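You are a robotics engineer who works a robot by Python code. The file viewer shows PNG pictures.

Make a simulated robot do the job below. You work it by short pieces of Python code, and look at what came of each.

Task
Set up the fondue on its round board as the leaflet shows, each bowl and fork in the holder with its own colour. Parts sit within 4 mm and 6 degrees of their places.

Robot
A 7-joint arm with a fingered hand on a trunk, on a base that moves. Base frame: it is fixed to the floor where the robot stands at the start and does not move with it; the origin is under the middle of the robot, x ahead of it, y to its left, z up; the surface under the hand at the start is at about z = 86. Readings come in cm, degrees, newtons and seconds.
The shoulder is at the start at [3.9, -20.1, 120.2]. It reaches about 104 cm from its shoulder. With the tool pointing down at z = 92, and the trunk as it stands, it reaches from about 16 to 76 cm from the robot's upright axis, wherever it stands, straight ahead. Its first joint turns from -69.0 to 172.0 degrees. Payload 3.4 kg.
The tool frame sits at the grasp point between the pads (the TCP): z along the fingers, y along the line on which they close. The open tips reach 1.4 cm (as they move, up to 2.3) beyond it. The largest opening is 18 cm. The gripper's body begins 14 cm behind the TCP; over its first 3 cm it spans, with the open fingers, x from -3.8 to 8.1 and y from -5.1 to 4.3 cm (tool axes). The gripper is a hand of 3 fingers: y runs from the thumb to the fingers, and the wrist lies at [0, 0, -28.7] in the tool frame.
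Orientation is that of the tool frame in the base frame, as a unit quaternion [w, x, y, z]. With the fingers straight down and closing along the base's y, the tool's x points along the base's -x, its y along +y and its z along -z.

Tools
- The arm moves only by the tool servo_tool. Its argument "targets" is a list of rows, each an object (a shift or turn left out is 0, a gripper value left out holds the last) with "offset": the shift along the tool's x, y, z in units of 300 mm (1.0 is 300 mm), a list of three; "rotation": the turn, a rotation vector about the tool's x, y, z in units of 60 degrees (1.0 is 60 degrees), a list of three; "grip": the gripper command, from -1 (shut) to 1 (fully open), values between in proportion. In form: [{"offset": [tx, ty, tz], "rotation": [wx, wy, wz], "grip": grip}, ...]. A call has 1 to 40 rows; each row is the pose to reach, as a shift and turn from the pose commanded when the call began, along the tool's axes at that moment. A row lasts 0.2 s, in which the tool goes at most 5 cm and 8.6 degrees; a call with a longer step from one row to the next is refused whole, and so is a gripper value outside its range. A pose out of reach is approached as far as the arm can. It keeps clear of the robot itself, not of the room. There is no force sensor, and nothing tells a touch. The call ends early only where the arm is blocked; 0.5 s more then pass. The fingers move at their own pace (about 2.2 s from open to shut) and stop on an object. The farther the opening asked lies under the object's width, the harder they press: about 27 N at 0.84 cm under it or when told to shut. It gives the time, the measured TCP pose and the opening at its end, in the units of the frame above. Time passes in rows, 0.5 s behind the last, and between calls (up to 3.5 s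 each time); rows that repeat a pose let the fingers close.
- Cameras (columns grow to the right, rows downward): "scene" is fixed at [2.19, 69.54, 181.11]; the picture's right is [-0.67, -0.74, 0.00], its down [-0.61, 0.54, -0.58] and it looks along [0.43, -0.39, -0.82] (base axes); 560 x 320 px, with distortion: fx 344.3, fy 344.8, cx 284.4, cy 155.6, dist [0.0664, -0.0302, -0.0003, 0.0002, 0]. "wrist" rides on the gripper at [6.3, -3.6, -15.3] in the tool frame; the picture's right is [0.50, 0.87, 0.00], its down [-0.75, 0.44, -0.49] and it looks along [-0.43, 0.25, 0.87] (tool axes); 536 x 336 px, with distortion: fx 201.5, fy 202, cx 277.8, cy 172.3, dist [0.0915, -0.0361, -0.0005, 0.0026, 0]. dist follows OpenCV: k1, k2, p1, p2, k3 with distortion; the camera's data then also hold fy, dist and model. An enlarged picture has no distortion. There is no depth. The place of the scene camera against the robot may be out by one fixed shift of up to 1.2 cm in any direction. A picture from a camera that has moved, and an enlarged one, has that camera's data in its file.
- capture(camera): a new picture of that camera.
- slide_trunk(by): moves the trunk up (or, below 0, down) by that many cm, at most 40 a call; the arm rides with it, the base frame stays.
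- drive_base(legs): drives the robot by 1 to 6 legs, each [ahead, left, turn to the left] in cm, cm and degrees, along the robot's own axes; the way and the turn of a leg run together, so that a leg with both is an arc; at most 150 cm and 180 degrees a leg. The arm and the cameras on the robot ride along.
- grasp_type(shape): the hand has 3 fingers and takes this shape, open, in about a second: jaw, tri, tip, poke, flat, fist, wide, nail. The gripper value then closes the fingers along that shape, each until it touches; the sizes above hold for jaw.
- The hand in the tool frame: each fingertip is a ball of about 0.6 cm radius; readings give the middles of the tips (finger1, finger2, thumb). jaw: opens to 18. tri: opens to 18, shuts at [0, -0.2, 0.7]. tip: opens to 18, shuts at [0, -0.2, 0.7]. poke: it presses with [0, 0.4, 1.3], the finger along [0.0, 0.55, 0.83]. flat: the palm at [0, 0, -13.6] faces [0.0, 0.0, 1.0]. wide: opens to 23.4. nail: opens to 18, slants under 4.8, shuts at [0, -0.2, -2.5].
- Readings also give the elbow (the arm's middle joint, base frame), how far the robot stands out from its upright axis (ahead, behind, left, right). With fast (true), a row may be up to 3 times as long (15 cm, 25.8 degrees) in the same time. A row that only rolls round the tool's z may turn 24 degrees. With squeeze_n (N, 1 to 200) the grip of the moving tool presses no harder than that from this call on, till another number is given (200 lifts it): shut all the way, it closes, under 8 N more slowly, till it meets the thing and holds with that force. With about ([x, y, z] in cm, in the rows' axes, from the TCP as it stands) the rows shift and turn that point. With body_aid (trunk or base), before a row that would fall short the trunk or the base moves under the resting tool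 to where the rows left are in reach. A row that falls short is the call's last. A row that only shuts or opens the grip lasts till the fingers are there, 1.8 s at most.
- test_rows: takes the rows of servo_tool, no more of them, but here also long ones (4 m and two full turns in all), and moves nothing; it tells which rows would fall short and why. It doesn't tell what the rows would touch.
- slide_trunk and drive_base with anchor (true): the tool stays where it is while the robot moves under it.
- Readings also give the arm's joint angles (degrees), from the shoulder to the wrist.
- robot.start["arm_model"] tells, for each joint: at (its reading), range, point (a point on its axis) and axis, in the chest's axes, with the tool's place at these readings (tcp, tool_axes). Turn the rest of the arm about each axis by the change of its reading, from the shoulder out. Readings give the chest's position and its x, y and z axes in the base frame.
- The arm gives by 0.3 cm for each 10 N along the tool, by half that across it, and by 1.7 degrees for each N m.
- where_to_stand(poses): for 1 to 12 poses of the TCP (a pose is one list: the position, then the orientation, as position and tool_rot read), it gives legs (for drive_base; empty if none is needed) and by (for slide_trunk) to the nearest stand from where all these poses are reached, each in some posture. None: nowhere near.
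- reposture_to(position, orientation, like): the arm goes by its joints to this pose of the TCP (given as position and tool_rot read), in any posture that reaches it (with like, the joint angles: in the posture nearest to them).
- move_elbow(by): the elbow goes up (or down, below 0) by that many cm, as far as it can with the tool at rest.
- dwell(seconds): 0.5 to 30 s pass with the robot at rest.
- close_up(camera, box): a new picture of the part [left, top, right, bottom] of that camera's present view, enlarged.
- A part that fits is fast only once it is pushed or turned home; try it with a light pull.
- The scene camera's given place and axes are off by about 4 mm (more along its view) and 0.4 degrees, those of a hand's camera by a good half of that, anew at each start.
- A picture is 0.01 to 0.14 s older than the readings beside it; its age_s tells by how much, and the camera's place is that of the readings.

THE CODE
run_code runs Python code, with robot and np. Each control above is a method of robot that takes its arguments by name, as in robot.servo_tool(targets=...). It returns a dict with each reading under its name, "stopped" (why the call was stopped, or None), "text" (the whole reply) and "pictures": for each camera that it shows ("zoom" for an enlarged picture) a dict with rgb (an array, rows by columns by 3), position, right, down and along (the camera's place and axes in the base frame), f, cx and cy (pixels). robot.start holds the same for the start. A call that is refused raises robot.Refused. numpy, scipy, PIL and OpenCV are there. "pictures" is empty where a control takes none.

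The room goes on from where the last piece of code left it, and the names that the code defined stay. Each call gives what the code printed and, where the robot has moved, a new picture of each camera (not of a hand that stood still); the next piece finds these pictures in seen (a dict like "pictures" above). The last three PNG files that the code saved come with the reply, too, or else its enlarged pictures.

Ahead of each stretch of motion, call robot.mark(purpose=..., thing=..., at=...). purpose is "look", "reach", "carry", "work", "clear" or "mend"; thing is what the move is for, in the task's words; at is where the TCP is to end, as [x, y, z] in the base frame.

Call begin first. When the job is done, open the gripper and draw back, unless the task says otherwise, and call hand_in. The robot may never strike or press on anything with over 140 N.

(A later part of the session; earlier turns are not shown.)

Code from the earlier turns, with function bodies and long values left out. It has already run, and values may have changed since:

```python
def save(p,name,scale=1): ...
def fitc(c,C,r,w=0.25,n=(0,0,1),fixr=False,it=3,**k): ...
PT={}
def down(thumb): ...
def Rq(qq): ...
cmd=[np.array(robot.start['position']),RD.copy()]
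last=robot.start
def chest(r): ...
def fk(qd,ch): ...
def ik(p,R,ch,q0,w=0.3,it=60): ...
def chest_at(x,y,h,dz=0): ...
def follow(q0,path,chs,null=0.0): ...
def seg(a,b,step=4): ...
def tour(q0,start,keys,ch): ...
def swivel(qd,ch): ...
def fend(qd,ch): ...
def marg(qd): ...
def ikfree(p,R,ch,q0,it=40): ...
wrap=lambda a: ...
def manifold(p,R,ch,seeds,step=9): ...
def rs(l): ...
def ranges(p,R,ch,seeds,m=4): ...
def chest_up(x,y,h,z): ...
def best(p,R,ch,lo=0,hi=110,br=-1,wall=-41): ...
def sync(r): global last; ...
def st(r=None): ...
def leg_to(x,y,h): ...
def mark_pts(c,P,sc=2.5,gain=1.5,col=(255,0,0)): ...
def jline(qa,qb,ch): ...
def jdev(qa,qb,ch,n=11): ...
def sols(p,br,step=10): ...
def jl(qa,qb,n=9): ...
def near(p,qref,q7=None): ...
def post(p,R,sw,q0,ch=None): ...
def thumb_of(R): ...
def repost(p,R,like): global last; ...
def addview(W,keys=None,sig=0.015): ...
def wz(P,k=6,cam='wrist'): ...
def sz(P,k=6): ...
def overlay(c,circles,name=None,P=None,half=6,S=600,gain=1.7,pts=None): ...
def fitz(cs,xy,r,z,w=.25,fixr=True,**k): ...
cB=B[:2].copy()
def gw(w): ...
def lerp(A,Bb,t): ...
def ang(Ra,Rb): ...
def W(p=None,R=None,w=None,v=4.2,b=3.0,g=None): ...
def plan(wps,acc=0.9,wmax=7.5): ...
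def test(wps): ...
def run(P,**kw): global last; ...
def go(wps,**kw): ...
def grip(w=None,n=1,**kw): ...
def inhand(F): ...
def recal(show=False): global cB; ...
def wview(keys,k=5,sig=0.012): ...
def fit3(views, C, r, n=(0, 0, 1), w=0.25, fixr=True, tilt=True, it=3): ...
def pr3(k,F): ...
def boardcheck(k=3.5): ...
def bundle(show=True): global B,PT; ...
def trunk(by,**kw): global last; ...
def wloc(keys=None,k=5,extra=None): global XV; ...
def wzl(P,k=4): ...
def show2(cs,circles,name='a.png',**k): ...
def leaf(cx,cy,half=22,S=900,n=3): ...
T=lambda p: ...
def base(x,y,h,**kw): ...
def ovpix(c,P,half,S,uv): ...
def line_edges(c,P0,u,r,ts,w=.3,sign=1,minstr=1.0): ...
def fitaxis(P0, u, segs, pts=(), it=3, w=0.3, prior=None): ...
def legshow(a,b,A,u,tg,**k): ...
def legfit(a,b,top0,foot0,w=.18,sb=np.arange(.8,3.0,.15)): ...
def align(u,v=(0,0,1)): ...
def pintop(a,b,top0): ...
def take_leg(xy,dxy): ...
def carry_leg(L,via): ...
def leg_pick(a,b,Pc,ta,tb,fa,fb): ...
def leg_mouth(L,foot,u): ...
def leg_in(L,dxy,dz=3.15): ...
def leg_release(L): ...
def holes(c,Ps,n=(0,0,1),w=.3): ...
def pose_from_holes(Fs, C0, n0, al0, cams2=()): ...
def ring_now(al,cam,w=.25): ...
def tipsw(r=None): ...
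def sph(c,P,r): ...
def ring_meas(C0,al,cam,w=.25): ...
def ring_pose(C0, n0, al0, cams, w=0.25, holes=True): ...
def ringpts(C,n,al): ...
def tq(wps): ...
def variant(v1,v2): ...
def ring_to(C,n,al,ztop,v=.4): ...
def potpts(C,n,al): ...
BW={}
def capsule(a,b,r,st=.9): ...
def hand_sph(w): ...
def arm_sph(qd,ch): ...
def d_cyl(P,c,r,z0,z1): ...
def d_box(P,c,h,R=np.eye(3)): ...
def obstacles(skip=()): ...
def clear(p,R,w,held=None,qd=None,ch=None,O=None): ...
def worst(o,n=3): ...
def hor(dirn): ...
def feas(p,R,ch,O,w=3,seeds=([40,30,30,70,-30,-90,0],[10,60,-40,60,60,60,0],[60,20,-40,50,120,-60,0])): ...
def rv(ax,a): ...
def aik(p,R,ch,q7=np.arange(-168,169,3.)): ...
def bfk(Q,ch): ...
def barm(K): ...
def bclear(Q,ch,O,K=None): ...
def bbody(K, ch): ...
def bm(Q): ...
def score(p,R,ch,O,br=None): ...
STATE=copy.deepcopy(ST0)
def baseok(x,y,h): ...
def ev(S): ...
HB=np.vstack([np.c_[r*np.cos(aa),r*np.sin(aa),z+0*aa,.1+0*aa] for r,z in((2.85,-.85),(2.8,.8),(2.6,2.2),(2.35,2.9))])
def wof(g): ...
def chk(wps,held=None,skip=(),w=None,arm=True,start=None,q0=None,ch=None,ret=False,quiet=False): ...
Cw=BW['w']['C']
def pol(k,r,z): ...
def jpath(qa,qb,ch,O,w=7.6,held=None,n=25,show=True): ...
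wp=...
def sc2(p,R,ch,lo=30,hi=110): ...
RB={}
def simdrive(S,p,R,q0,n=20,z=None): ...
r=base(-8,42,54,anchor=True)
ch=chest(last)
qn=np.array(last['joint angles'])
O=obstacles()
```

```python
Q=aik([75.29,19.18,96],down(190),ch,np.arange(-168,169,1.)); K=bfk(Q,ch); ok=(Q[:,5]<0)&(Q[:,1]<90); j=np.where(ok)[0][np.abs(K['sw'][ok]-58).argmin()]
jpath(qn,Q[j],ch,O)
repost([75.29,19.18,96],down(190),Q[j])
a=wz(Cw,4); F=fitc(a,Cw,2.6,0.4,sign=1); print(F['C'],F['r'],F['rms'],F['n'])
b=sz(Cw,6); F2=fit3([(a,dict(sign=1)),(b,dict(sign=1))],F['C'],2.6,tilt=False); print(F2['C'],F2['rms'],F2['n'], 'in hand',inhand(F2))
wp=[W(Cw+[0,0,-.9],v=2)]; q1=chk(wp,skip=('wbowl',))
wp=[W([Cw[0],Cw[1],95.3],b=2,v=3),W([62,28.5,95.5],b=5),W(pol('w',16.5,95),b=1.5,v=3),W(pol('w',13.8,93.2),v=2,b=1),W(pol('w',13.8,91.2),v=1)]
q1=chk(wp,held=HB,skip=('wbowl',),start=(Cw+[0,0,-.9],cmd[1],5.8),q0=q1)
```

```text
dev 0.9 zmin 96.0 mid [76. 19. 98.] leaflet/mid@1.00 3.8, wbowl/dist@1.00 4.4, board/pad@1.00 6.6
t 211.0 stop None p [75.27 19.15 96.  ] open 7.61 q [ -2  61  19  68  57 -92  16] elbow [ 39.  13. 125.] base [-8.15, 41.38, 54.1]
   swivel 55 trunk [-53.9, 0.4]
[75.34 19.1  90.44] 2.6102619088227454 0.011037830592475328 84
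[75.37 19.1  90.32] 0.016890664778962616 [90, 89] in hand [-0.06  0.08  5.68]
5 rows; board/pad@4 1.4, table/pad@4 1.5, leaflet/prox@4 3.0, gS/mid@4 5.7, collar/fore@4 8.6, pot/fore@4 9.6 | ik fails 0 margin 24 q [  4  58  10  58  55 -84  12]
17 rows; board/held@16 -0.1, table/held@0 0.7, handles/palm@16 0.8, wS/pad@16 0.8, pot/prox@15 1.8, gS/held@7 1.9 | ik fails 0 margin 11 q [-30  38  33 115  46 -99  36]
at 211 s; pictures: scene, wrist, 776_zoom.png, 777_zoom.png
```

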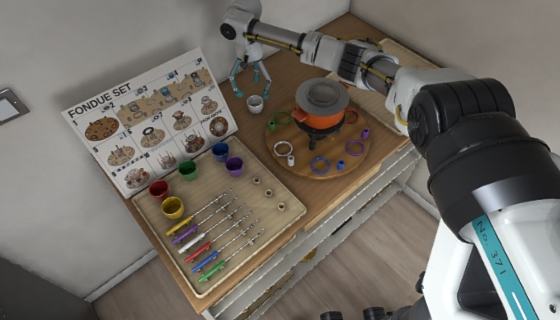

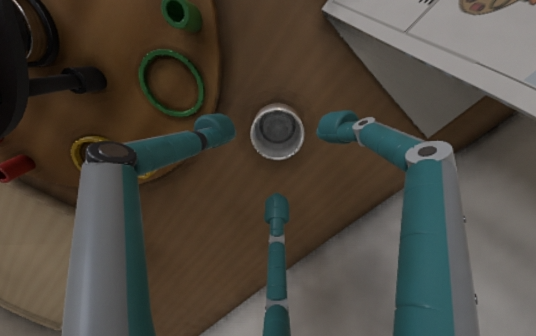

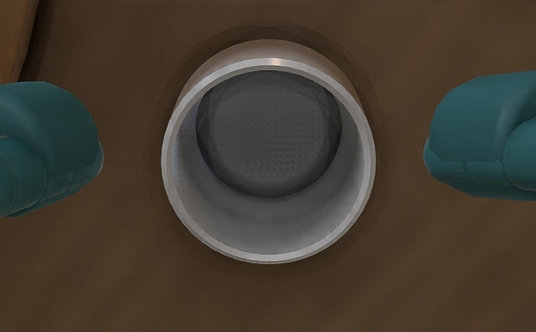

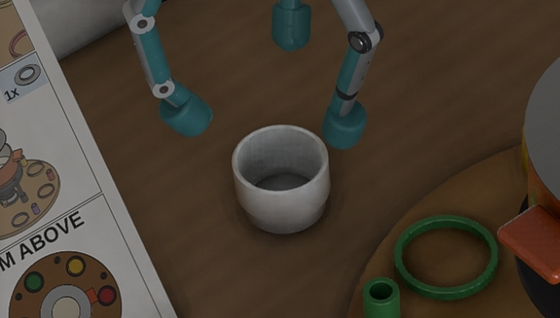

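```python
robot.mark(purpose='reach',thing='white bowl',at=[75.33,19.13,89.55])
go([W([75.33,19.13,89.55],v=2)])
grip(squeeze_n=9)
def bowl_in_hand(k=4):
    p=np.array(last['position']); R=Rq(last['tool_rot']); C=p+R@[0,0,-.9]
    a=wz(C,k); F=fitc(a,C,2.6,0.35,sign=1); b=sz(C,6); F2=fit3([(a,dict(sign=1)),(b,dict(sign=1))],F['C'],2.6); F3=fit3([(a,dict(sign=1))],F['C'],2.6,tilt=False)
    print('two views',F2['C'],'n',F2['nn'],'rms %.3f'%F2['rms'],F2['n'],'in hand',inhand(F2),'| wrist only',inhand(F3),'rms %.3f'%F3['rms']); return F2,F3
F2,F3=bowl_in_hand()
```

```text
t 212.5 stop None p [75.44 19.12 89.54] open 7.61 q [  3  58  11  59  55 -85  12] elbow [ 38.  15. 123.] base [-8.15, 41.38, 54.1]
   err [ 0.11 -0.01 -0.01] rot err [-0.09  0.07  0.07] swivel 55 trunk 0.4
t 213.9 stop None p [75.44 19.09 89.51] open 5.31 q [  3  58  12  59  55 -85  12] elbow [ 38.  15. 123.] base [-8.15, 41.38, 54.1]
   err [ 0.11 -0.04 -0.04] rot err [-0.09  0.07  0.07] swivel 55 trunk 0.4
   tips [[2.94, 1.73, 0.69], [-2.74, 1.52, 0.75], [-0.01, -3.2, 0.73]]
two views [75.4  19.13 90.45] n [ 0. -0.  1.] rms 0.010 [90, 90] in hand [ 0.05 -0.03 -0.94] | wrist only [ 0.05 -0.03 -0.94] rms 0.003
at 214 s; pictures: scene, wrist, 782_zoom.png, 783_zoom.png
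```

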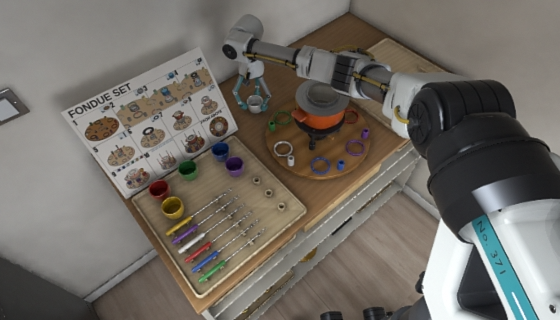

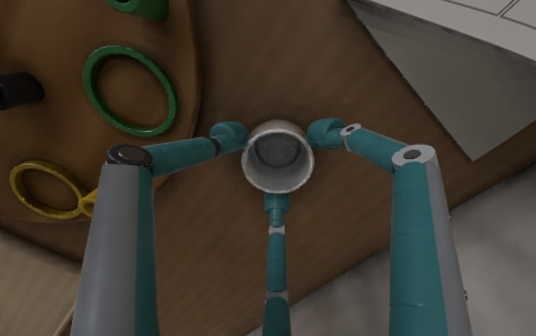

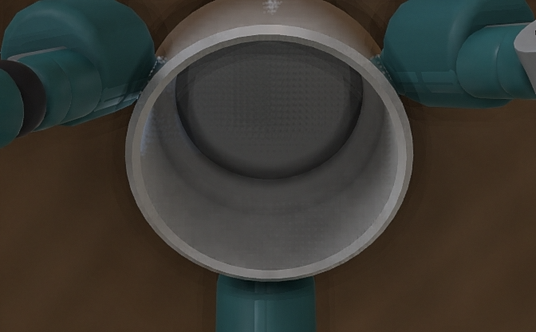

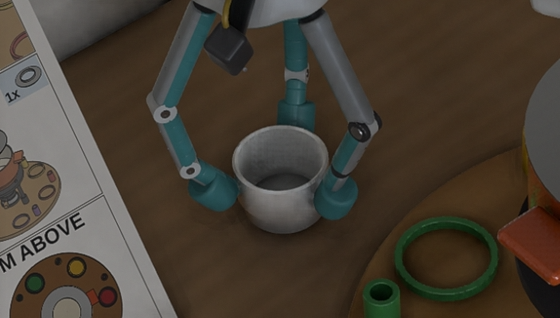

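```python
k='w'
robot.mark(purpose='carry',thing='white bowl',at=[float(v) for v in pol(k,13.8,91.2)])
wp=[W([75.33,19.13,95.3],b=2,v=3),W([62,28.8,95.5],b=5),W(pol(k,16.5,94.6),b=1.5,v=3),W(pol(k,13.8,92.5),v=1.5)]
chk(wp,held=HB,skip=('wbowl',),w=5.5); assert 'every row' in tq(wp)
go(wp)
F2,F3=bowl_in_hand()
wloc()
a=wzl(PT[k+'R'],4); b=sz(PT[k+'R']+[0,0,2],6)
```

```text
15 rows; table/held@0 0.7, handles/prox@14 1.0, wS/pad@13 1.0, board/held@14 1.2, pot/prox@14 1.9, gS/held@6 2.2 | ik fails 0 margin 11 q [ -30   38   34  116   47 -101   36]
t 218.2 stop None p [53.51 24.83 92.49] open 5.26 q [-36  42  34 117  51 -97  40] elbow [ 23.   4. 120.] base [-8.16, 41.38, 54.1]
   err [-0.11 -0.04 -0.01] rot err [0.   0.   0.07] swivel 61 trunk 0.4
two views [53.64 24.81 93.47] n [-0.01 -0.01  1.  ] rms 0.025 [90, 90] in hand [-0.04  0.12 -0.98] | wrist only [ 0.05  0.13 -1.08] rms 0.003
wloc ['gS', 'yS', 'bS', 'wS'] shift(base) [-0.01 -0.08 -0.03] turn [-0.02  0.08  0.03] res 0.017
at 218 s; pictures: scene, wrist, 799_zoom.png, 801_zoom.png, 802_zoom.png
```

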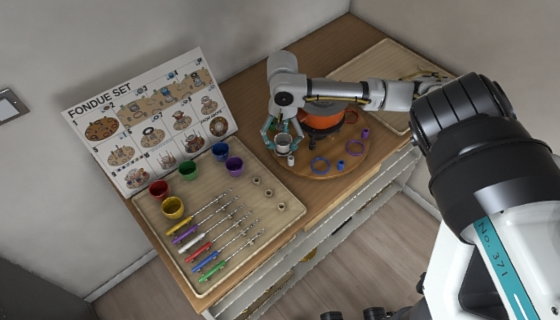

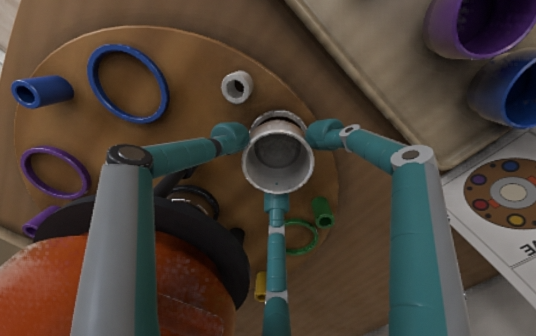

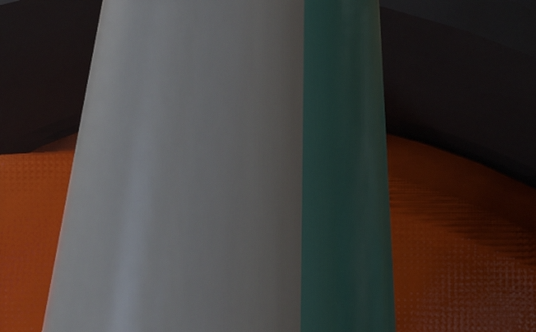

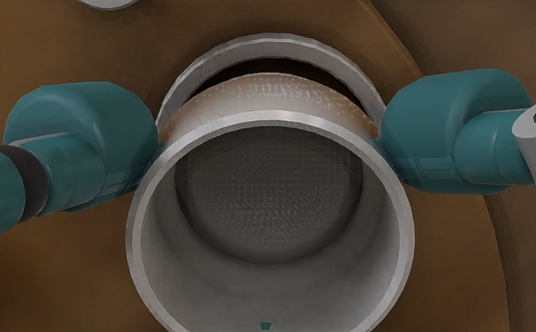

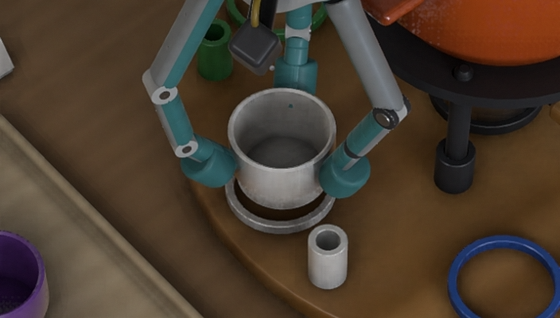

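```python
def over_ring(k,show=True):
    p=np.array(last['position']); C=p+[0,0,.95]
    a=wzl((C+PT[k+'R'])/2,3.5); b=sz((C+PT[k+'R'])/2,6)
    Fa=fit3([(a,dict(sign=1))],fitc(a,C,2.6,0.35,sign=1)['C'],2.6,tilt=False); Fb=fit3([(a,dict(sign=1)),(b,dict(sign=1))],Fa['C'],2.6)
    print('rim wrist',Fa['C'],Fa['n'],'%.3f'%Fa['rms'],' both',Fb['C'],Fb['nn'],Fb['n'],'%.3f'%Fb['rms'],' ring',PT[k+'R'],' d',(Fa['C']-PT[k+'R']),(Fb['C']-PT[k+'R']))
    if show: show2([a,b],[(PT[k+'R'],2.6),(PT[k+'R'],3.05),(Fb['C'],2.6,Fb['nn']),(Fb['C']-3.9*Fb['nn'],2.42,Fb['nn'])],P=(C+PT[k+'R'])/2,half=5.5)
    return Fa,Fb
Fa,Fb=over_ring('w')
```

```text
rim wrist [53.6  24.81 93.54] [90] 0.005  both [53.61 24.78 93.46] [0.   0.01 1.  ] [90, 90] 0.010  ring [53.62 24.87 88.85]  d [-0.03 -0.06  4.69] [-0.01 -0.09  4.61]
at 218 s; pictures: a.png
```

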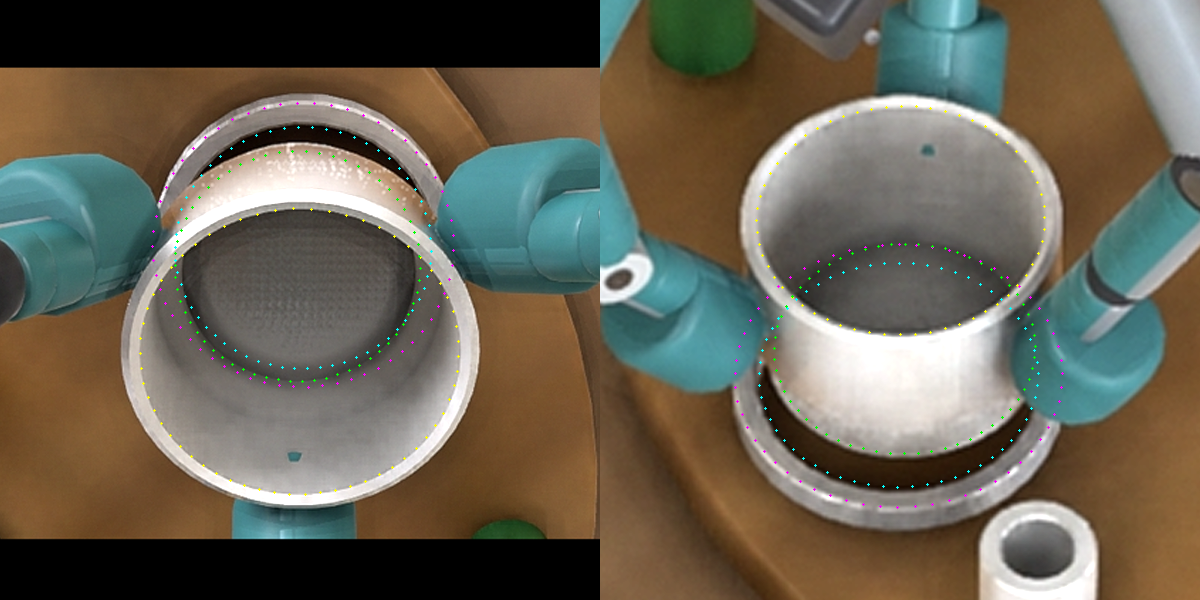

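```python
go([W(cmd[0]+[.02,.07,-1.43],v=.8)])
Fa,Fb=over_ring('w')
```

```text
t 219.3 stop None p [53.46 24.88 91.25] open 5.3 q [-35  42  32 116  50 -95  40] elbow [ 23.   4. 119.] base [-8.15, 41.38, 54.1]
   err [-0.18 -0.06  0.18] rot err [0.   0.   0.07] swivel 61 trunk 0.4
rim wrist [53.69 24.71 92.12] [90] 0.003  both [53.74 24.69 91.97] [-0.    0.03  1.  ] [90, 90] 0.020  ring [53.62 24.87 88.85]  d [ 0.06 -0.16  3.27] [ 0.12 -0.18  3.12]
at 219 s; pictures: scene, wrist, a.png
```

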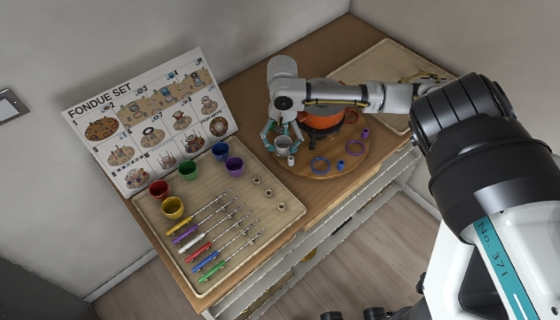

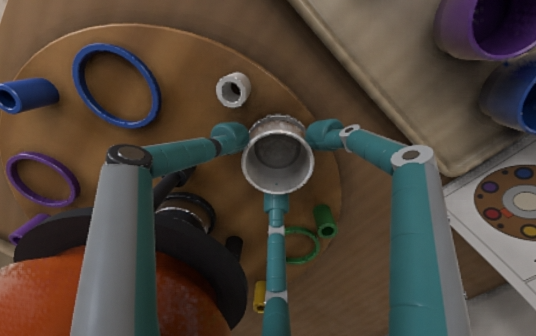

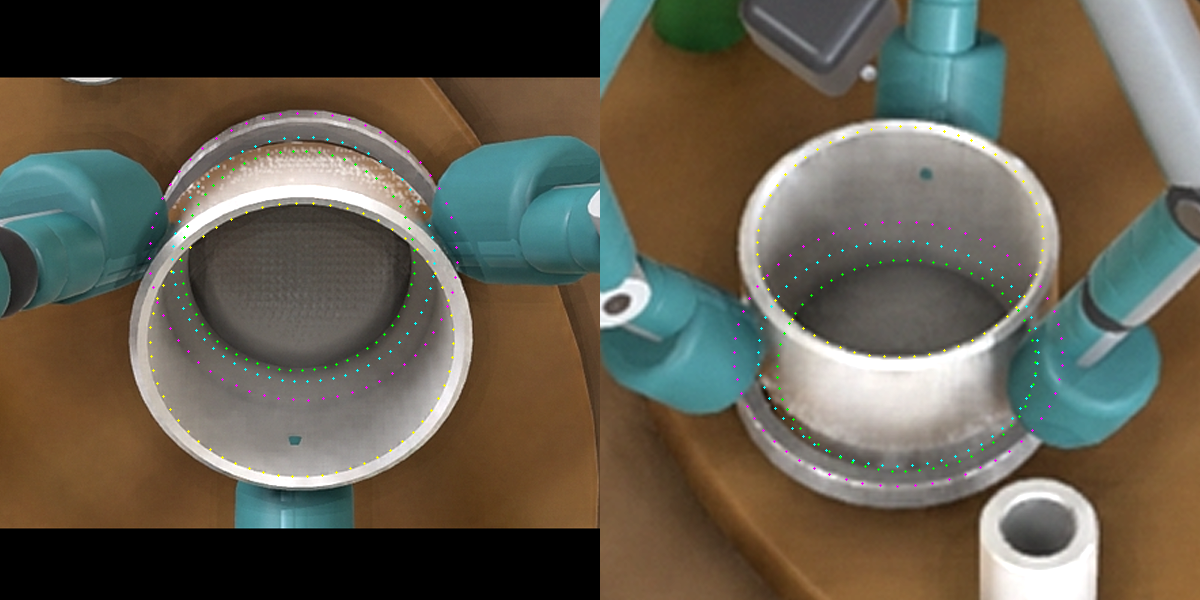

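```python
STATE['bowl']['w']=np.r_[PT['wR'][:2],92.1]
def pa(a,r,z): return np.r_[cB+r*np.array([np.cos(np.radians(a)),np.sin(np.radians(a))]),z]
Cp=BW['p']['C']
wp=[W(cmd[0]+[0,.1,2.9],b=.8,v=2),W(pol('w',19,95.2),b=3),W([Cp[0],Cp[1],96],down(190),w=7.4,b=1.5),W([Cp[0],Cp[1],93.8])]
q1=chk(wp,start=(cmd[0],cmd[1],6.6)); test(wp)
q1=chk([W(Cp+[0,0,-.9])],start=([Cp[0],Cp[1],93.8],down(190),7.4),q0=q1,skip=('pbowl',))
wp2=[W([Cp[0],Cp[1],95.8],b=2,v=3),W(pa(115,21,95.8),b=5),W(pa(150,17,95.6),b=4),W(pa(185,16.3,94.8),down(199),b=2.5,v=3),W(pol('p',13.8,92.5),v=1.5)]
q2=chk(wp2,held=HB,skip=('pbowl',),start=(Cp+[0,0,-.9],down(190),5.5),q0=q1)
test(wp+[W(Cp+[0,0,-.9])]+wp2)
```

```text
12 rows; wbowl/dist@0 0.3, wS/pad@0 0.7, handles/prox@0 1.1, pbowl/dist@11 1.9, pot/prox@0 1.9, board/pad@0 2.1 | ik fails 0 margin 15 q [ -6  52   4 107  53 -98  55]
12 rows: every row is in reach
4 rows; trayL/pad@3 1.5, bbowl/pad@2 1.7, table/pad@3 2.1, yfork/pad@3 4.9, gbowl/pad@2 5.3, pfork/pad@3 5.5 | ik fails 0 margin 17 q [ -6  50   1 103  50 -94  53]
21 rows; trayL/held@0 0.6, bS/held@15 0.8, board/held@20 1.2, table/held@0 1.3, pot/prox@13 1.6, bbowl/pad@0 1.7 | ik fails 0 margin 1 q [-64  18  53 129  53 -86  12]
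33 rows: every row is in reach
at 219 s; pictures: scene, wrist
```

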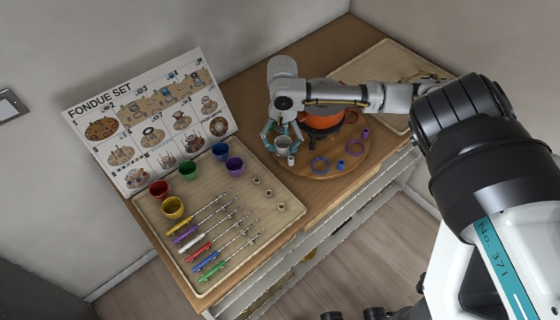

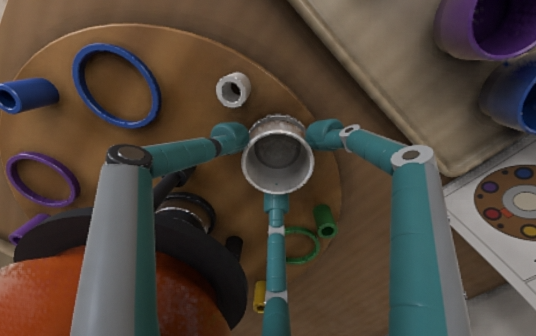

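```python
robot.mark(purpose='clear',thing='white bowl',at=[53.6,25,94])
grip(6.8)
robot.mark(purpose='reach',thing='purple bowl',at=[float(Cp[0]),float(Cp[1]),90.1])
go(wp)
def seebowl(C,k=4,sc=True):
    a=wz(C,k); F=fitc(a,C,2.6,0.4,sign=1); print('wrist',F['C'],'r %.2f rms %.3f'%(F['r'],F['rms']),F['n'],'in hand',inhand(F)); return F,a
def seated(k):
    C=np.r_[PT[k+'R'][:2],92.1]; b=sz(C,6); F=fitc(b,C,2.6,0.35,sign=1); print(k,'scene',F['C'],'d',F['C']-C,'r %.2f rms %.3f'%(F['r'],F['rms']),F['n']); return F,b
F,a=seebowl(Cp); Fs,b=seated('w')
save(np.hstack([overlay(a,[(F['C'],2.6)]),overlay(b,[(Fs['C'],2.6),(PT['wR'],3.1)])]),'a.png')
```

```text
t 220.4 stop None p [53.62 24.91 91.02] open 6.83 q [-35  42  32 116  50 -95  40] elbow [ 23.   4. 119.] base [-8.15, 41.38, 54.1]
   err [-0.02 -0.03 -0.05] rot err [0.   0.   0.07] swivel 61 trunk 0.4
   tips [[3.48, 2.05, 0.74], [-3.51, 2.09, 0.71], [-0.05, -4.07, 0.72]]
t 223.9 stop None p [58.37 41.28 93.74] open 7.33 q [ -6  51   6 108  52 -99  54] elbow [ 34.  14. 119.] base [-8.15, 41.38, 54.1]
   err [ 0.27 -0.05 -0.06] rot err [-0.07 -0.09  0.07] swivel 57 trunk 0.4
wrist [58.35 41.23 91.01] r 2.63 rms 0.004 90 in hand [-0.04 -0.03  2.73]
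w scene [53.65 24.85 92.1 ] d [ 0.03 -0.02  0.  ] r 2.58 rms 0.019 90
at 224 s; pictures: scene, wrist, a.png
```

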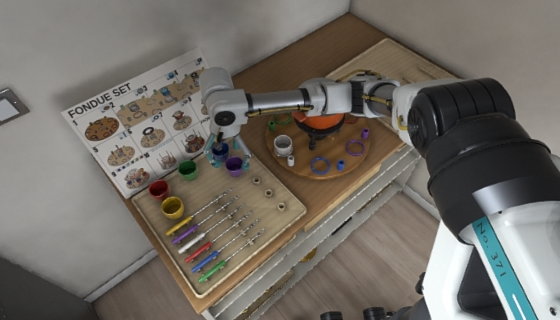

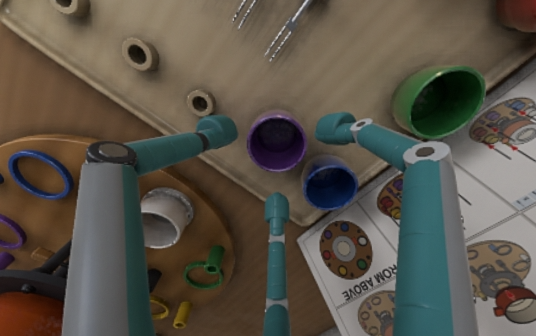

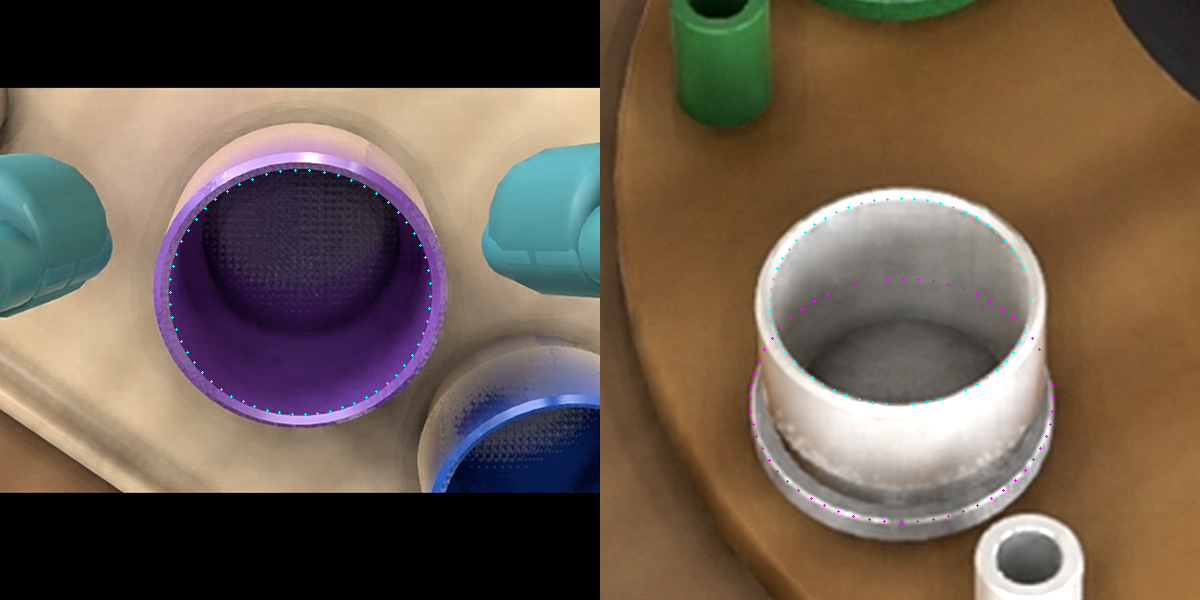

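```python
def pickbowl(k,F):
    d=F['C']-np.array(last['position']); tgt=np.r_[cmd[0][:2]+d[:2],90.1]
    go([W(tgt,v=2)]); r=grip(squeeze_n=9); assert 5.0<r['opening']<5.9, r['opening']
pickbowl('p',F)
F2,F3=bowl_in_hand()
wp2=[W([cmd[0][0],cmd[0][1],96],b=2,v=3),W(pa(115,21,96.1),b=5),W(pa(150,17,96),b=4),W(pa(185,16.3,95),down(199),b=2.5,v=3),W(pol('p',13.8,92.5),v=1.5)]
chk(wp2,held=HB,skip=('pbowl',),w=5.5); t=tq(wp2); print(t); assert 'every row' in t
robot.mark(purpose='carry',thing='purple bowl',at=[float(v) for v in pol('p',13.8,91.2)])
go(wp2)
wloc(); Fa,Fb=over_ring('p')
```

```text
t 225.1 stop None p [58.07 41.18 89.93] open 7.33 q [ -7  49   3 105  49 -95  53] elbow [ 33.  14. 118.] base [-8.15, 41.38, 54.1]
   err [-0.02 -0.1  -0.17] rot err [-0.09  0.07  0.07] swivel 57 trunk 0.4
t 226.7 stop None p [58.08 41.19 89.92] open 5.46 q [ -7  49   3 105  49 -95  53] elbow [ 33.  14. 118.] base [-8.15, 41.38, 54.1]
   err [-0.01 -0.09 -0.18] rot err [-0.07 -0.09  0.07] swivel 57 trunk 0.4
   tips [[2.73, 1.6, 0.7], [-2.84, 1.72, 0.77], [-0.08, -3.24, 0.56]]
two views [58.15 41.09 90.95] n [0.02 0.03 1.  ] rms 0.022 [90, 90] in hand [-0.11  0.05 -1.02] | wrist only [-0.    0.04 -1.31] rms 0.006
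21 rows; trayL/held@0 0.6, bS/held@15 1.0, board/held@20 1.2, table/held@0 1.3, pot/prox@13 1.6, pS/pad@20 1.7 | ik fails 0 margin 0 q [-65  18  53 129  53 -85  12]
every row is in reach
t 232.2 stop None p [37.94  6.98 92.58] open 5.45 q [-54  12  57 129  48 -96   5] elbow [  1.   2. 120.] base [-8.15, 41.38, 54.1]
   err [0.   0.15 0.08] rot err [-0.09  0.07  0.06] swivel 64 trunk 0.4
wloc ['rS', 'pS', 'bS'] shift(base) [ 0.02 -0.02 -0.03] turn [-0.05  0.03 -0.04] res 0.007
rim wrist [37.98  6.73 93.53] [90] 0.006  both [37.96  6.74 93.57] [0.01 0.   1.  ] [90, 90] 0.006  ring [37.93  6.84 88.85]  d [ 0.04 -0.11  4.68] [ 0.03 -0.1   4.72]
at 232 s; pictures: scene, wrist, a.png
```

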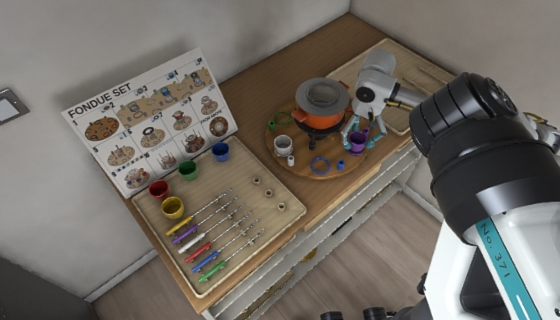

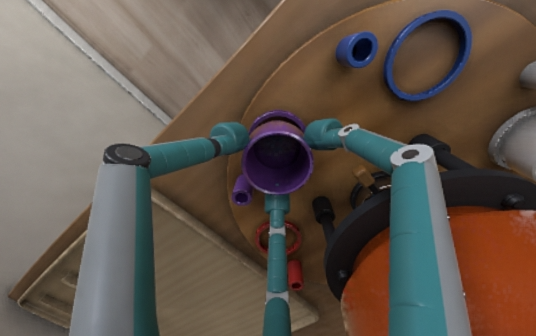

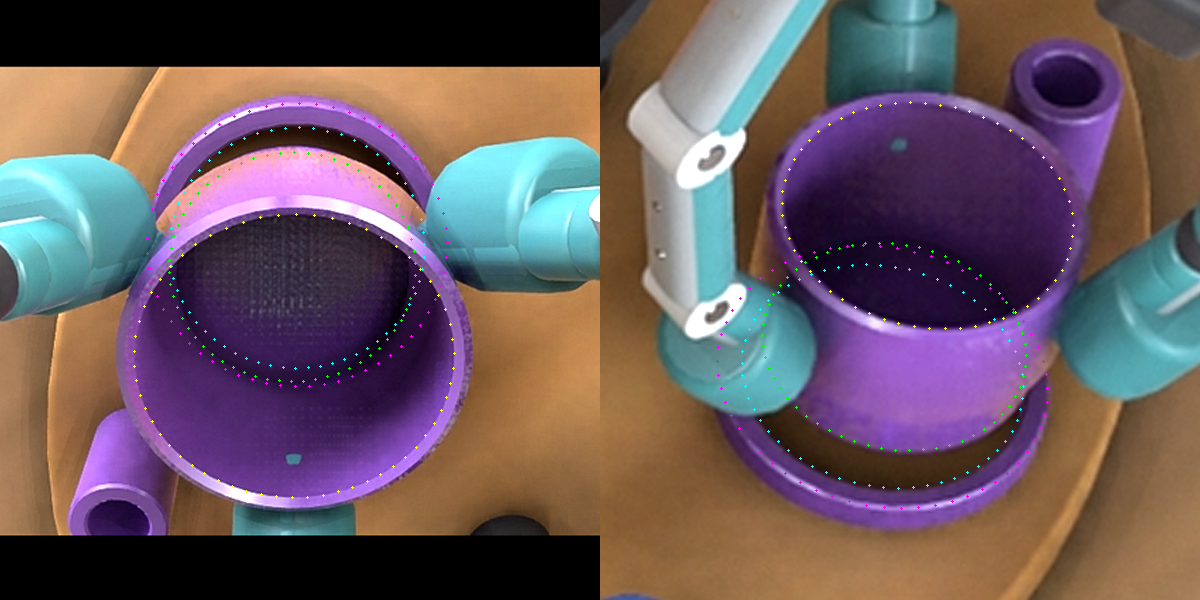

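```python
def setbowl(k,Fb):
    d=PT[k+'R']-Fb['C']; assert np.linalg.norm(d[:2])<.6
    go([W(cmd[0]+[d[0],d[1],92.08-Fb['C'][2]],v=.8)])
    wloc(); Fa,Fb=over_ring(k,show=False); assert abs(Fb['C'][2]-92.1)<.22 and np.linalg.norm((Fb['C']-PT[k+'R'])[:2])<.3
    robot.mark(purpose='clear',thing=CN[k]+' bowl',at=[float(v) for v in cmd[0]+[0,0,3]])
    grip(6.8); STATE['bowl'][k]=np.r_[PT[k+'R'][:2],92.1]
CN=dict(g='green',y='yellow',r='red',p='purple',b='blue',w='white')
setbowl('p',Fb)
Cb=BW['b']['C']
wp=[W(cmd[0]+[0,0,3.1],b=.8,v=2),W(pa(183,17,95),b=2.5),W(pa(150,18,95.6),b=4),W(pa(112,23,96),down(180),b=5),W([Cb[0],Cb[1],96],down(165),w=7.4,b=1.5),W([Cb[0],Cb[1],93.8])]
q1,res=chk(wp,ret=True); t=tq(wp); print(t); assert 'every row' in t and sorted(v[0] for v in res.values())[1]>.7
robot.mark(purpose='reach',thing='blue bowl',at=[float(Cb[0]),float(Cb[1]),90.1])
go(wp)
F,a=seebowl(Cb); Fs,b=seated('p')
save(np.hstack([overlay(a,[(F['C'],2.6)]),overlay(b,[(Fs['C'],2.6),(PT['pR'],3.1)])]),'a.png')
```

```text
t 233.3 stop None p [37.9   6.88 91.17] open 5.45 q [-53  12  55 128  46 -95   4] elbow [  1.   2. 120.] base [-8.15, 41.38, 54.1]
   err [-0.01 -0.05  0.16] rot err [-0.09  0.07  0.06] swivel 64 trunk 0.4
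wloc ['rS', 'pS', 'bS'] shift(base) [-0.07 -0.12 -0.05] turn [-0.    0.    0.04] res 0.009
rim wrist [37.94  6.86 92.13] [90] 0.008  both [37.92  6.87 92.18] [0.01 0.   1.  ] [90, 90] 0.007  ring [37.93  6.84 88.85]  d [0.01 0.02 3.28] [-0.01  0.03  3.33]
t 234.6 stop None p [37.94  6.9  91.17] open 6.73 q [-53  12  55 128  46 -95   4] elbow [  1.   2. 120.] base [-8.15, 41.38, 54.1]
   err [ 0.03 -0.03  0.16] rot err [-0.09  0.07  0.06] swivel 64 trunk 0.4
   tips [[3.52, 2.02, 0.74], [-3.45, 1.98, 0.69], [-0.04, -4.02, 0.65]]
23 rows; pbowl/dist@0 0.4, pS/pad@0 1.6, bbowl/dist@22 1.9, pot/prox@7 2.0, board/pad@0 2.0, bS/pad@4 2.1 | ik fails 0 margin 0 q [  10   42    8   88   41 -104   62]
every row is in reach
t 240.4 stop None p [65.57 41.23 93.67] open 7.35 q [  5  56  -3  93  56 -94  73] elbow [ 38.  16. 122.] base [-8.15, 41.38, 54.1]
   err [-0.14  0.05 -0.13] rot err [-0.07  0.09  0.05] swivel 60 trunk 0.4
wrist [65.73 41.16 91.01] r 2.60 rms 0.003 90 in hand [-0.02  0.17  2.66]
p scene [37.91  6.83 92.1 ] d [-0.02 -0.01  0.  ] r 2.60 rms 0.019 90
at 240 s; pictures: scene, wrist, a.png
```

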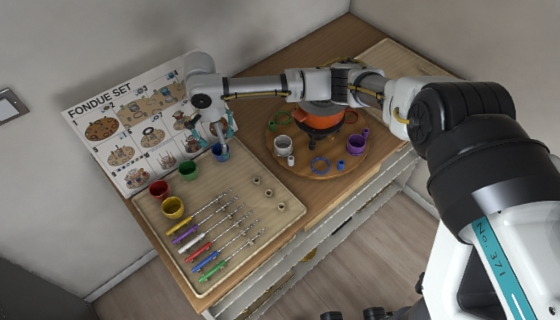

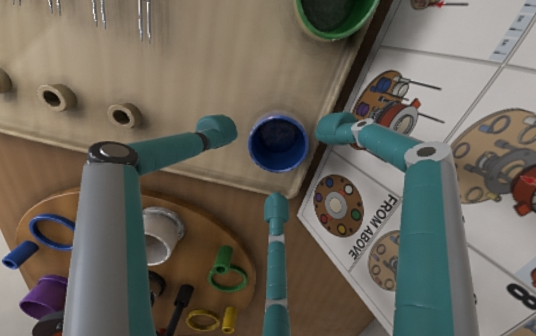

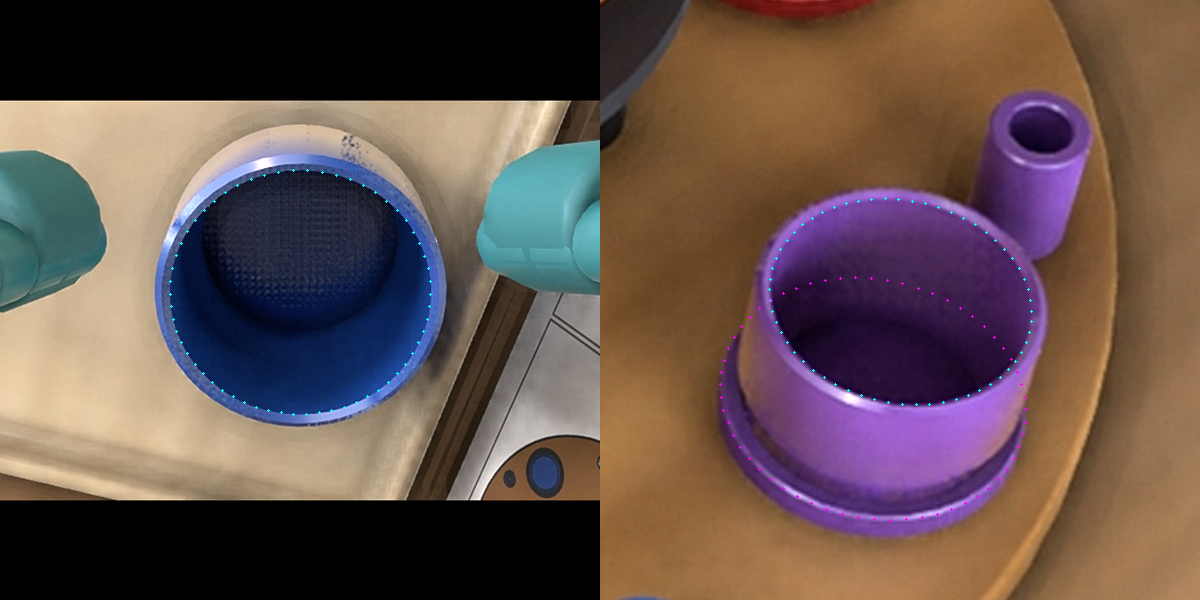

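```python
pickbowl('b',F)
F2,F3=bowl_in_hand()
wp2=[W([cmd[0][0],cmd[0][1],96],b=2,v=3),W(pa(112,23,96.1),down(148),b=5),W(pol('b',16.5,95.2),down(139),b=2.5,v=3),W(pol('b',13.8,92.5),v=1.5)]
q1,res=chk(wp2,held=HB,skip=('bbowl',),w=5.5,ret=True); t=tq(wp2); print(t); assert 'every row' in t and min(v[0] for v in res.values())>.5
robot.mark(purpose='carry',thing='blue bowl',at=[float(v) for v in pol('b',13.8,91.2)])
go(wp2)
wloc(); Fa,Fb=over_ring('b')
```

```text
t 241.5 stop None p [65.82 41.11 90.05] open 7.35 q [  6  54  -6  89  54 -91  71] elbow [ 38.  17. 121.] base [-8.15, 41.38, 54.1]
   err [-0.04 -0.   -0.05] rot err [-0.07  0.09  0.05] swivel 60 trunk 0.4
t 242.9 stop None p [65.79 41.11 90.01] open 5.35 q [  6  54  -6  89  54 -91  71] elbow [ 38.  17. 121.] base [-8.15, 41.38, 54.1]
   err [-0.07 -0.   -0.09] rot err [-0.07  0.09  0.05] swivel 60 trunk 0.4
   tips [[3.03, 1.8, 0.67], [-2.72, 1.58, 0.69], [-0.04, -3.14, 0.62]]
two views [66.02 41.1  90.82] n [-0.    0.03  1.  ] rms 0.015 [90, 79] in hand [ 0.05  0.23 -0.81] | wrist only [ 0.16  0.19 -1.04] rms 0.004
18 rows; trayL/held@0 0.6, board/held@17 1.2, table/held@0 1.3, bS/pad@16 1.6, handles/prox@17 2.5, pot/prox@17 2.9 | ik fails 0 margin 3 q [-52  27  39 135  46 -95  90]
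every row is in reach
t 247.8 stop None p [40.48 20.23 92.41] open 5.22 q [-52  26  39 136  45 -95  90] elbow [ 10.  -1. 121.] base [-8.15, 41.38, 54.1]
   err [-0.09 -0.15 -0.09] rot err [ 0.05 -0.1   0.03] swivel 66 trunk 0.4
wloc ['pS', 'bS', 'wS'] shift(base) [-0.04 -0.12  0.03] turn [ 0.05 -0.02  0.06] res 0.007
rim wrist [40.63 20.41 93.79] [90] 0.019  both [40.66 20.21 93.46] [-0.01  0.01  1.  ] [90, 77] 0.010  ring [40.57 20.39 88.85]  d [0.06 0.03 4.94] [ 0.08 -0.17  4.61]
at 248 s; pictures: scene, wrist, a.png
```

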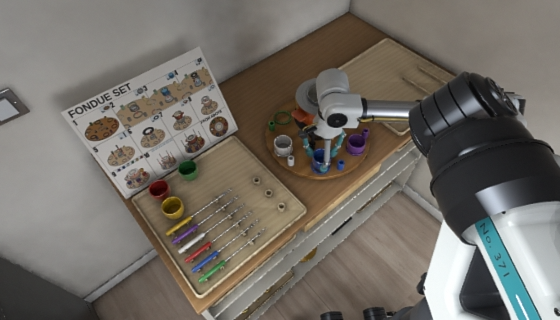

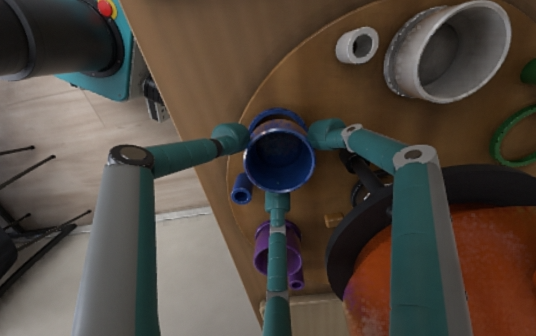

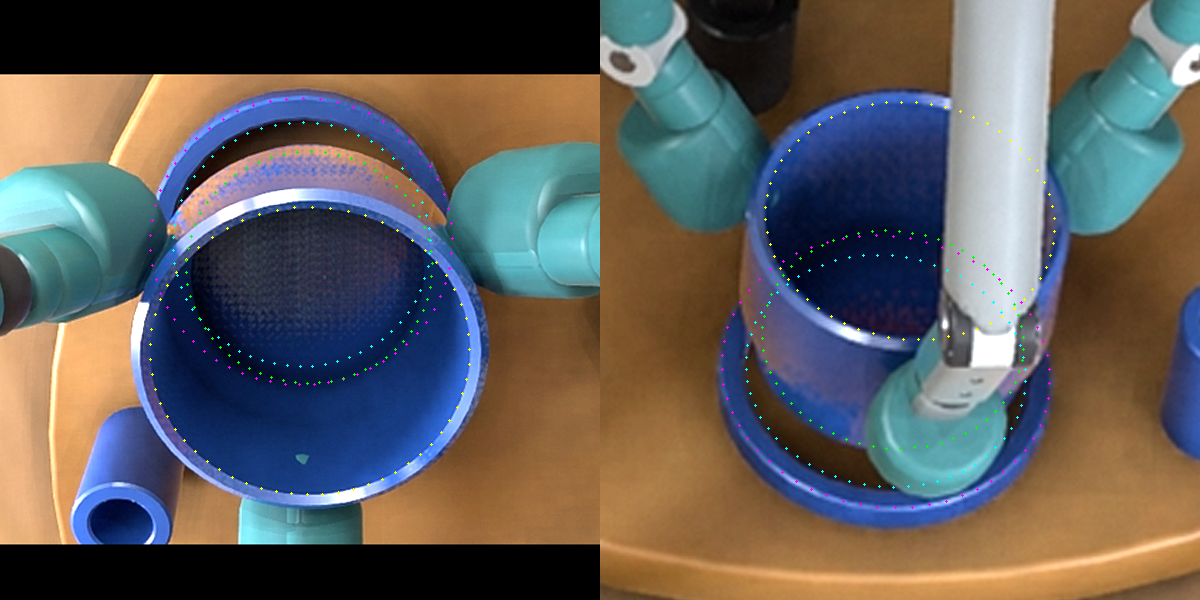

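```python
setbowl('b',Fb)
Cg=BW['g']['C']
wp=[W(cmd[0]+[0,0,3.1],b=.8,v=2),W(pa(130,19,95.5),b=3),W([Cg[0]-3,Cg[1]-3,96.5],down(150),w=7.4,b=4),W([Cg[0],Cg[1],95.8],b=1.5),W([Cg[0],Cg[1],93.8])]
q1,res=chk(wp,ret=True); t=tq(wp); print(t); assert 'every row' in t and sorted(v[0] for v in res.values())[1]>.7
chk([W(Cg+[0,0,-.9])],start=([Cg[0],Cg[1],93.8],down(150),7.4),q0=q1,skip=('gbowl',))
robot.mark(purpose='reach',thing='green bowl',at=[float(Cg[0]),float(Cg[1]),90.1])
go(wp)
F,a=seebowl(Cg); Fs,b=seated('b')
save(np.hstack([overlay(a,[(F['C'],2.6)]),overlay(b,[(Fs['C'],2.6),(PT['bR'],3.1)])]),'a.png')
```

```text
t 248.9 stop None p [40.52 20.6  91.1 ] open 5.2 q [-52  26  37 134  44 -93  90] elbow [ 10.   0. 120.] base [-8.15, 41.38, 54.1]
   err [ 0.03  0.05 -0.02] rot err [ 0.05 -0.1   0.03] swivel 66 trunk 0.4
wloc ['pS', 'bS', 'wS'] shift(base) [-0.07 -0.06 -0.06] turn [-0.02  0.01  0.04] res 0.006
rim wrist [40.59 20.6  92.46] [90] 0.018  both [40.62 20.4  92.14] [-0.    0.01  1.  ] [90, 76] 0.011  ring [40.57 20.39 88.85]  d [0.02 0.21 3.61] [0.05 0.01 3.29]
t 250.2 stop None p [40.55 20.62 91.08] open 6.79 q [-52  26  37 134  44 -93  90] elbow [ 10.   0. 120.] base [-8.15, 41.38, 54.1]
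   err [ 0.06  0.07 -0.04] rot err [ 0.05 -0.1   0.03] swivel 66 trunk 0.4
   tips [[3.49, 2.14, 0.7], [-3.45, 1.96, 0.64], [-0.03, -4.02, 0.71]]
20 rows; bbowl/dist@0 0.3, bS/pad@0 1.4, handles/prox@2 1.8, gbowl/dist@19 1.9, board/pad@0 2.1, leaflet/pad@19 2.7 | ik fails 0 margin 3 q [ 28  46 -20  79  50 -97  89]
every row is in reach
4 rows; leaflet/pad@3 0.9, trayL/pad@3 1.4, table/pad@3 2.1, ybowl/pad@2 4.4, rbowl/pad@2 4.5, yfork/pad@3 7.3 | ik fails 0 margin 19 q [ 28  45 -22  75  48 -92  88]
t 254.8 stop None p [66.52 53.41 93.53] open 7.31 q [ 28  47 -20  81  51 -97  91] elbow [ 41.  27. 121.] base [-8.15, 41.38, 54.1]
   err [-0.12  0.43 -0.27] rot err [-0.02  0.26  0.  ] swivel 50 trunk 0.4
wrist [66.72 52.92 90.99] r 2.61 rms 0.004 90 in hand [-0.32  0.43  2.54]
b scene [40.63 20.41 92.1 ] d [0.06 0.02 0.  ] r 2.59 rms 0.021 90
at 255 s; pictures: scene, wrist, a.png
```

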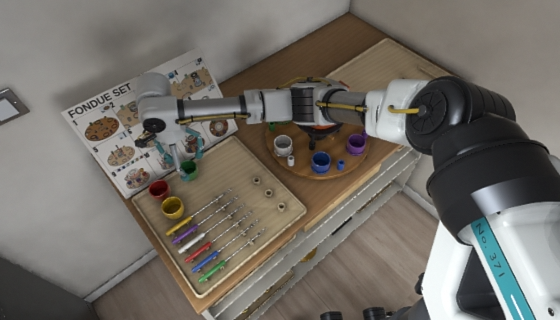

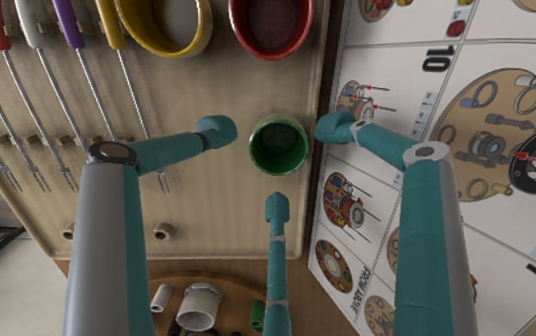

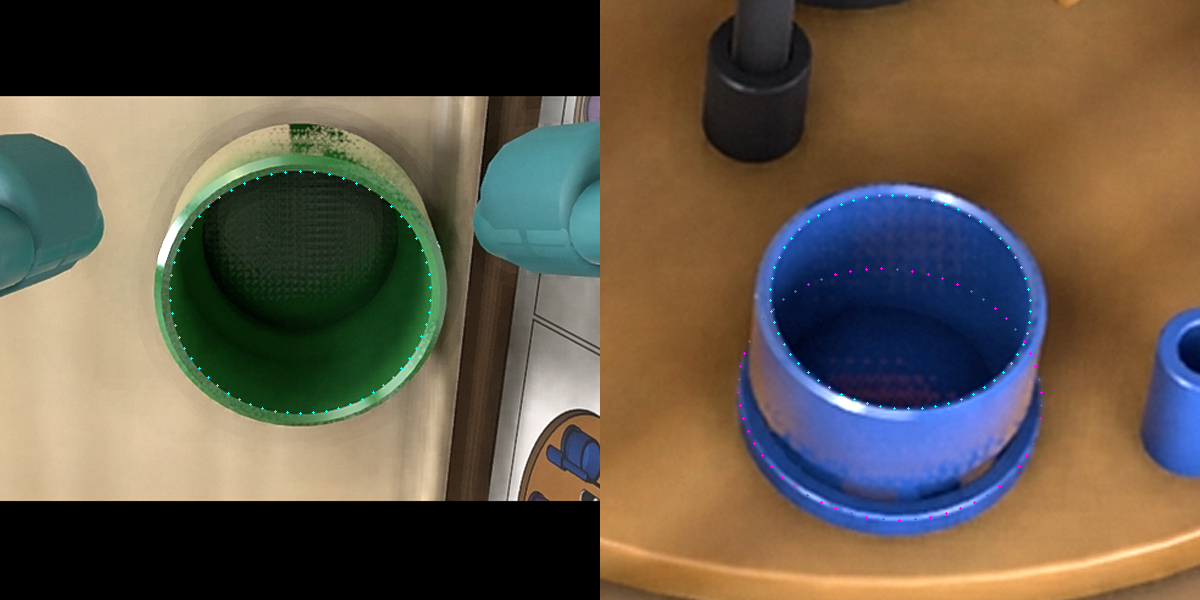

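```python
def fresh():
    global last
    r=robot.capture(camera='wrist')
    if 'position' in r: last={**last,**{k:v for k,v in r.items() if k!='pictures'}}
    print('fresh',last['position'],'err',np.array(last['position'])-cmd[0]); return r
fresh(); F,a=seebowl(Cg)
assert np.linalg.norm(inhand(F)[:2])<.35
pickbowl('g',F)
F2,F3=bowl_in_hand()
wp2=[W([cmd[0][0]-.3,cmd[0][1],96.2],b=2,v=3),W([66.5,36,96.3],down(145),b=5),W(pa(32,18,96.2),down(139),b=3),W(pol('g',15.5,94.6),b=1.5,v=2.5),W(pol('g',13.8,92.5),v=1.5)]
q1,res=chk(wp2,held=HB,skip=('gbowl',),w=5.5,ret=True); t=tq(wp2); print(t); assert 'every row' in t and min(v[0] for v in res.values())>.5
robot.mark(purpose='carry',thing='green bowl',at=[float(v) for v in pol('g',13.8,91.2)])
go(wp2)
fresh(); wloc(); Fa,Fb=over_ring('g')
```

```text
fresh [66.52, 53.41, 93.53] err [-0.12  0.43 -0.27]
wrist [66.72 52.92 90.99] r 2.61 rms 0.004 90 in hand [-0.32  0.43  2.54]
Traceback (most recent call last):
  File "code140", line 7, in <module>
    assert np.linalg.norm(inhand(F)[:2])<.35
           ^^^^^^^^^^^^^^^^^^^^^^^^^^^^^^^^^
AssertionError
at 255 s; pictures: 899_zoom.png
```

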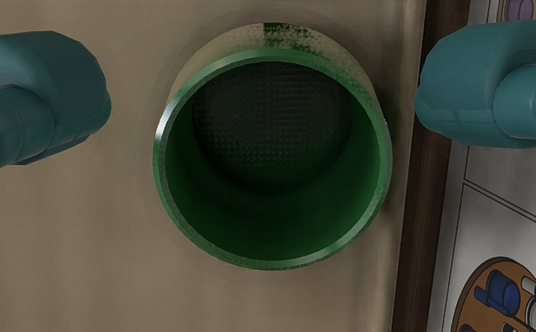

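```python
go([W([66.72,52.8,90.15],v=2)])
F,a=seebowl(Cg)
```

```text
t 256.6 stop None p [66.5  52.93 90.17] open 7.31 q [ 26  46 -21  78  50 -93  89] elbow [ 40.  27. 120.] base [-8.15, 41.38, 54.1]
   err [-0.22  0.13  0.02] rot err [-0.02  0.26  0.26] swivel 51 trunk 0.4
wrist [66.71 52.85 90.99] r 2.61 rms 0.003 90 in hand [ 0.03  0.22 -0.82]
at 257 s; pictures: scene, wrist, 902_zoom.png
```

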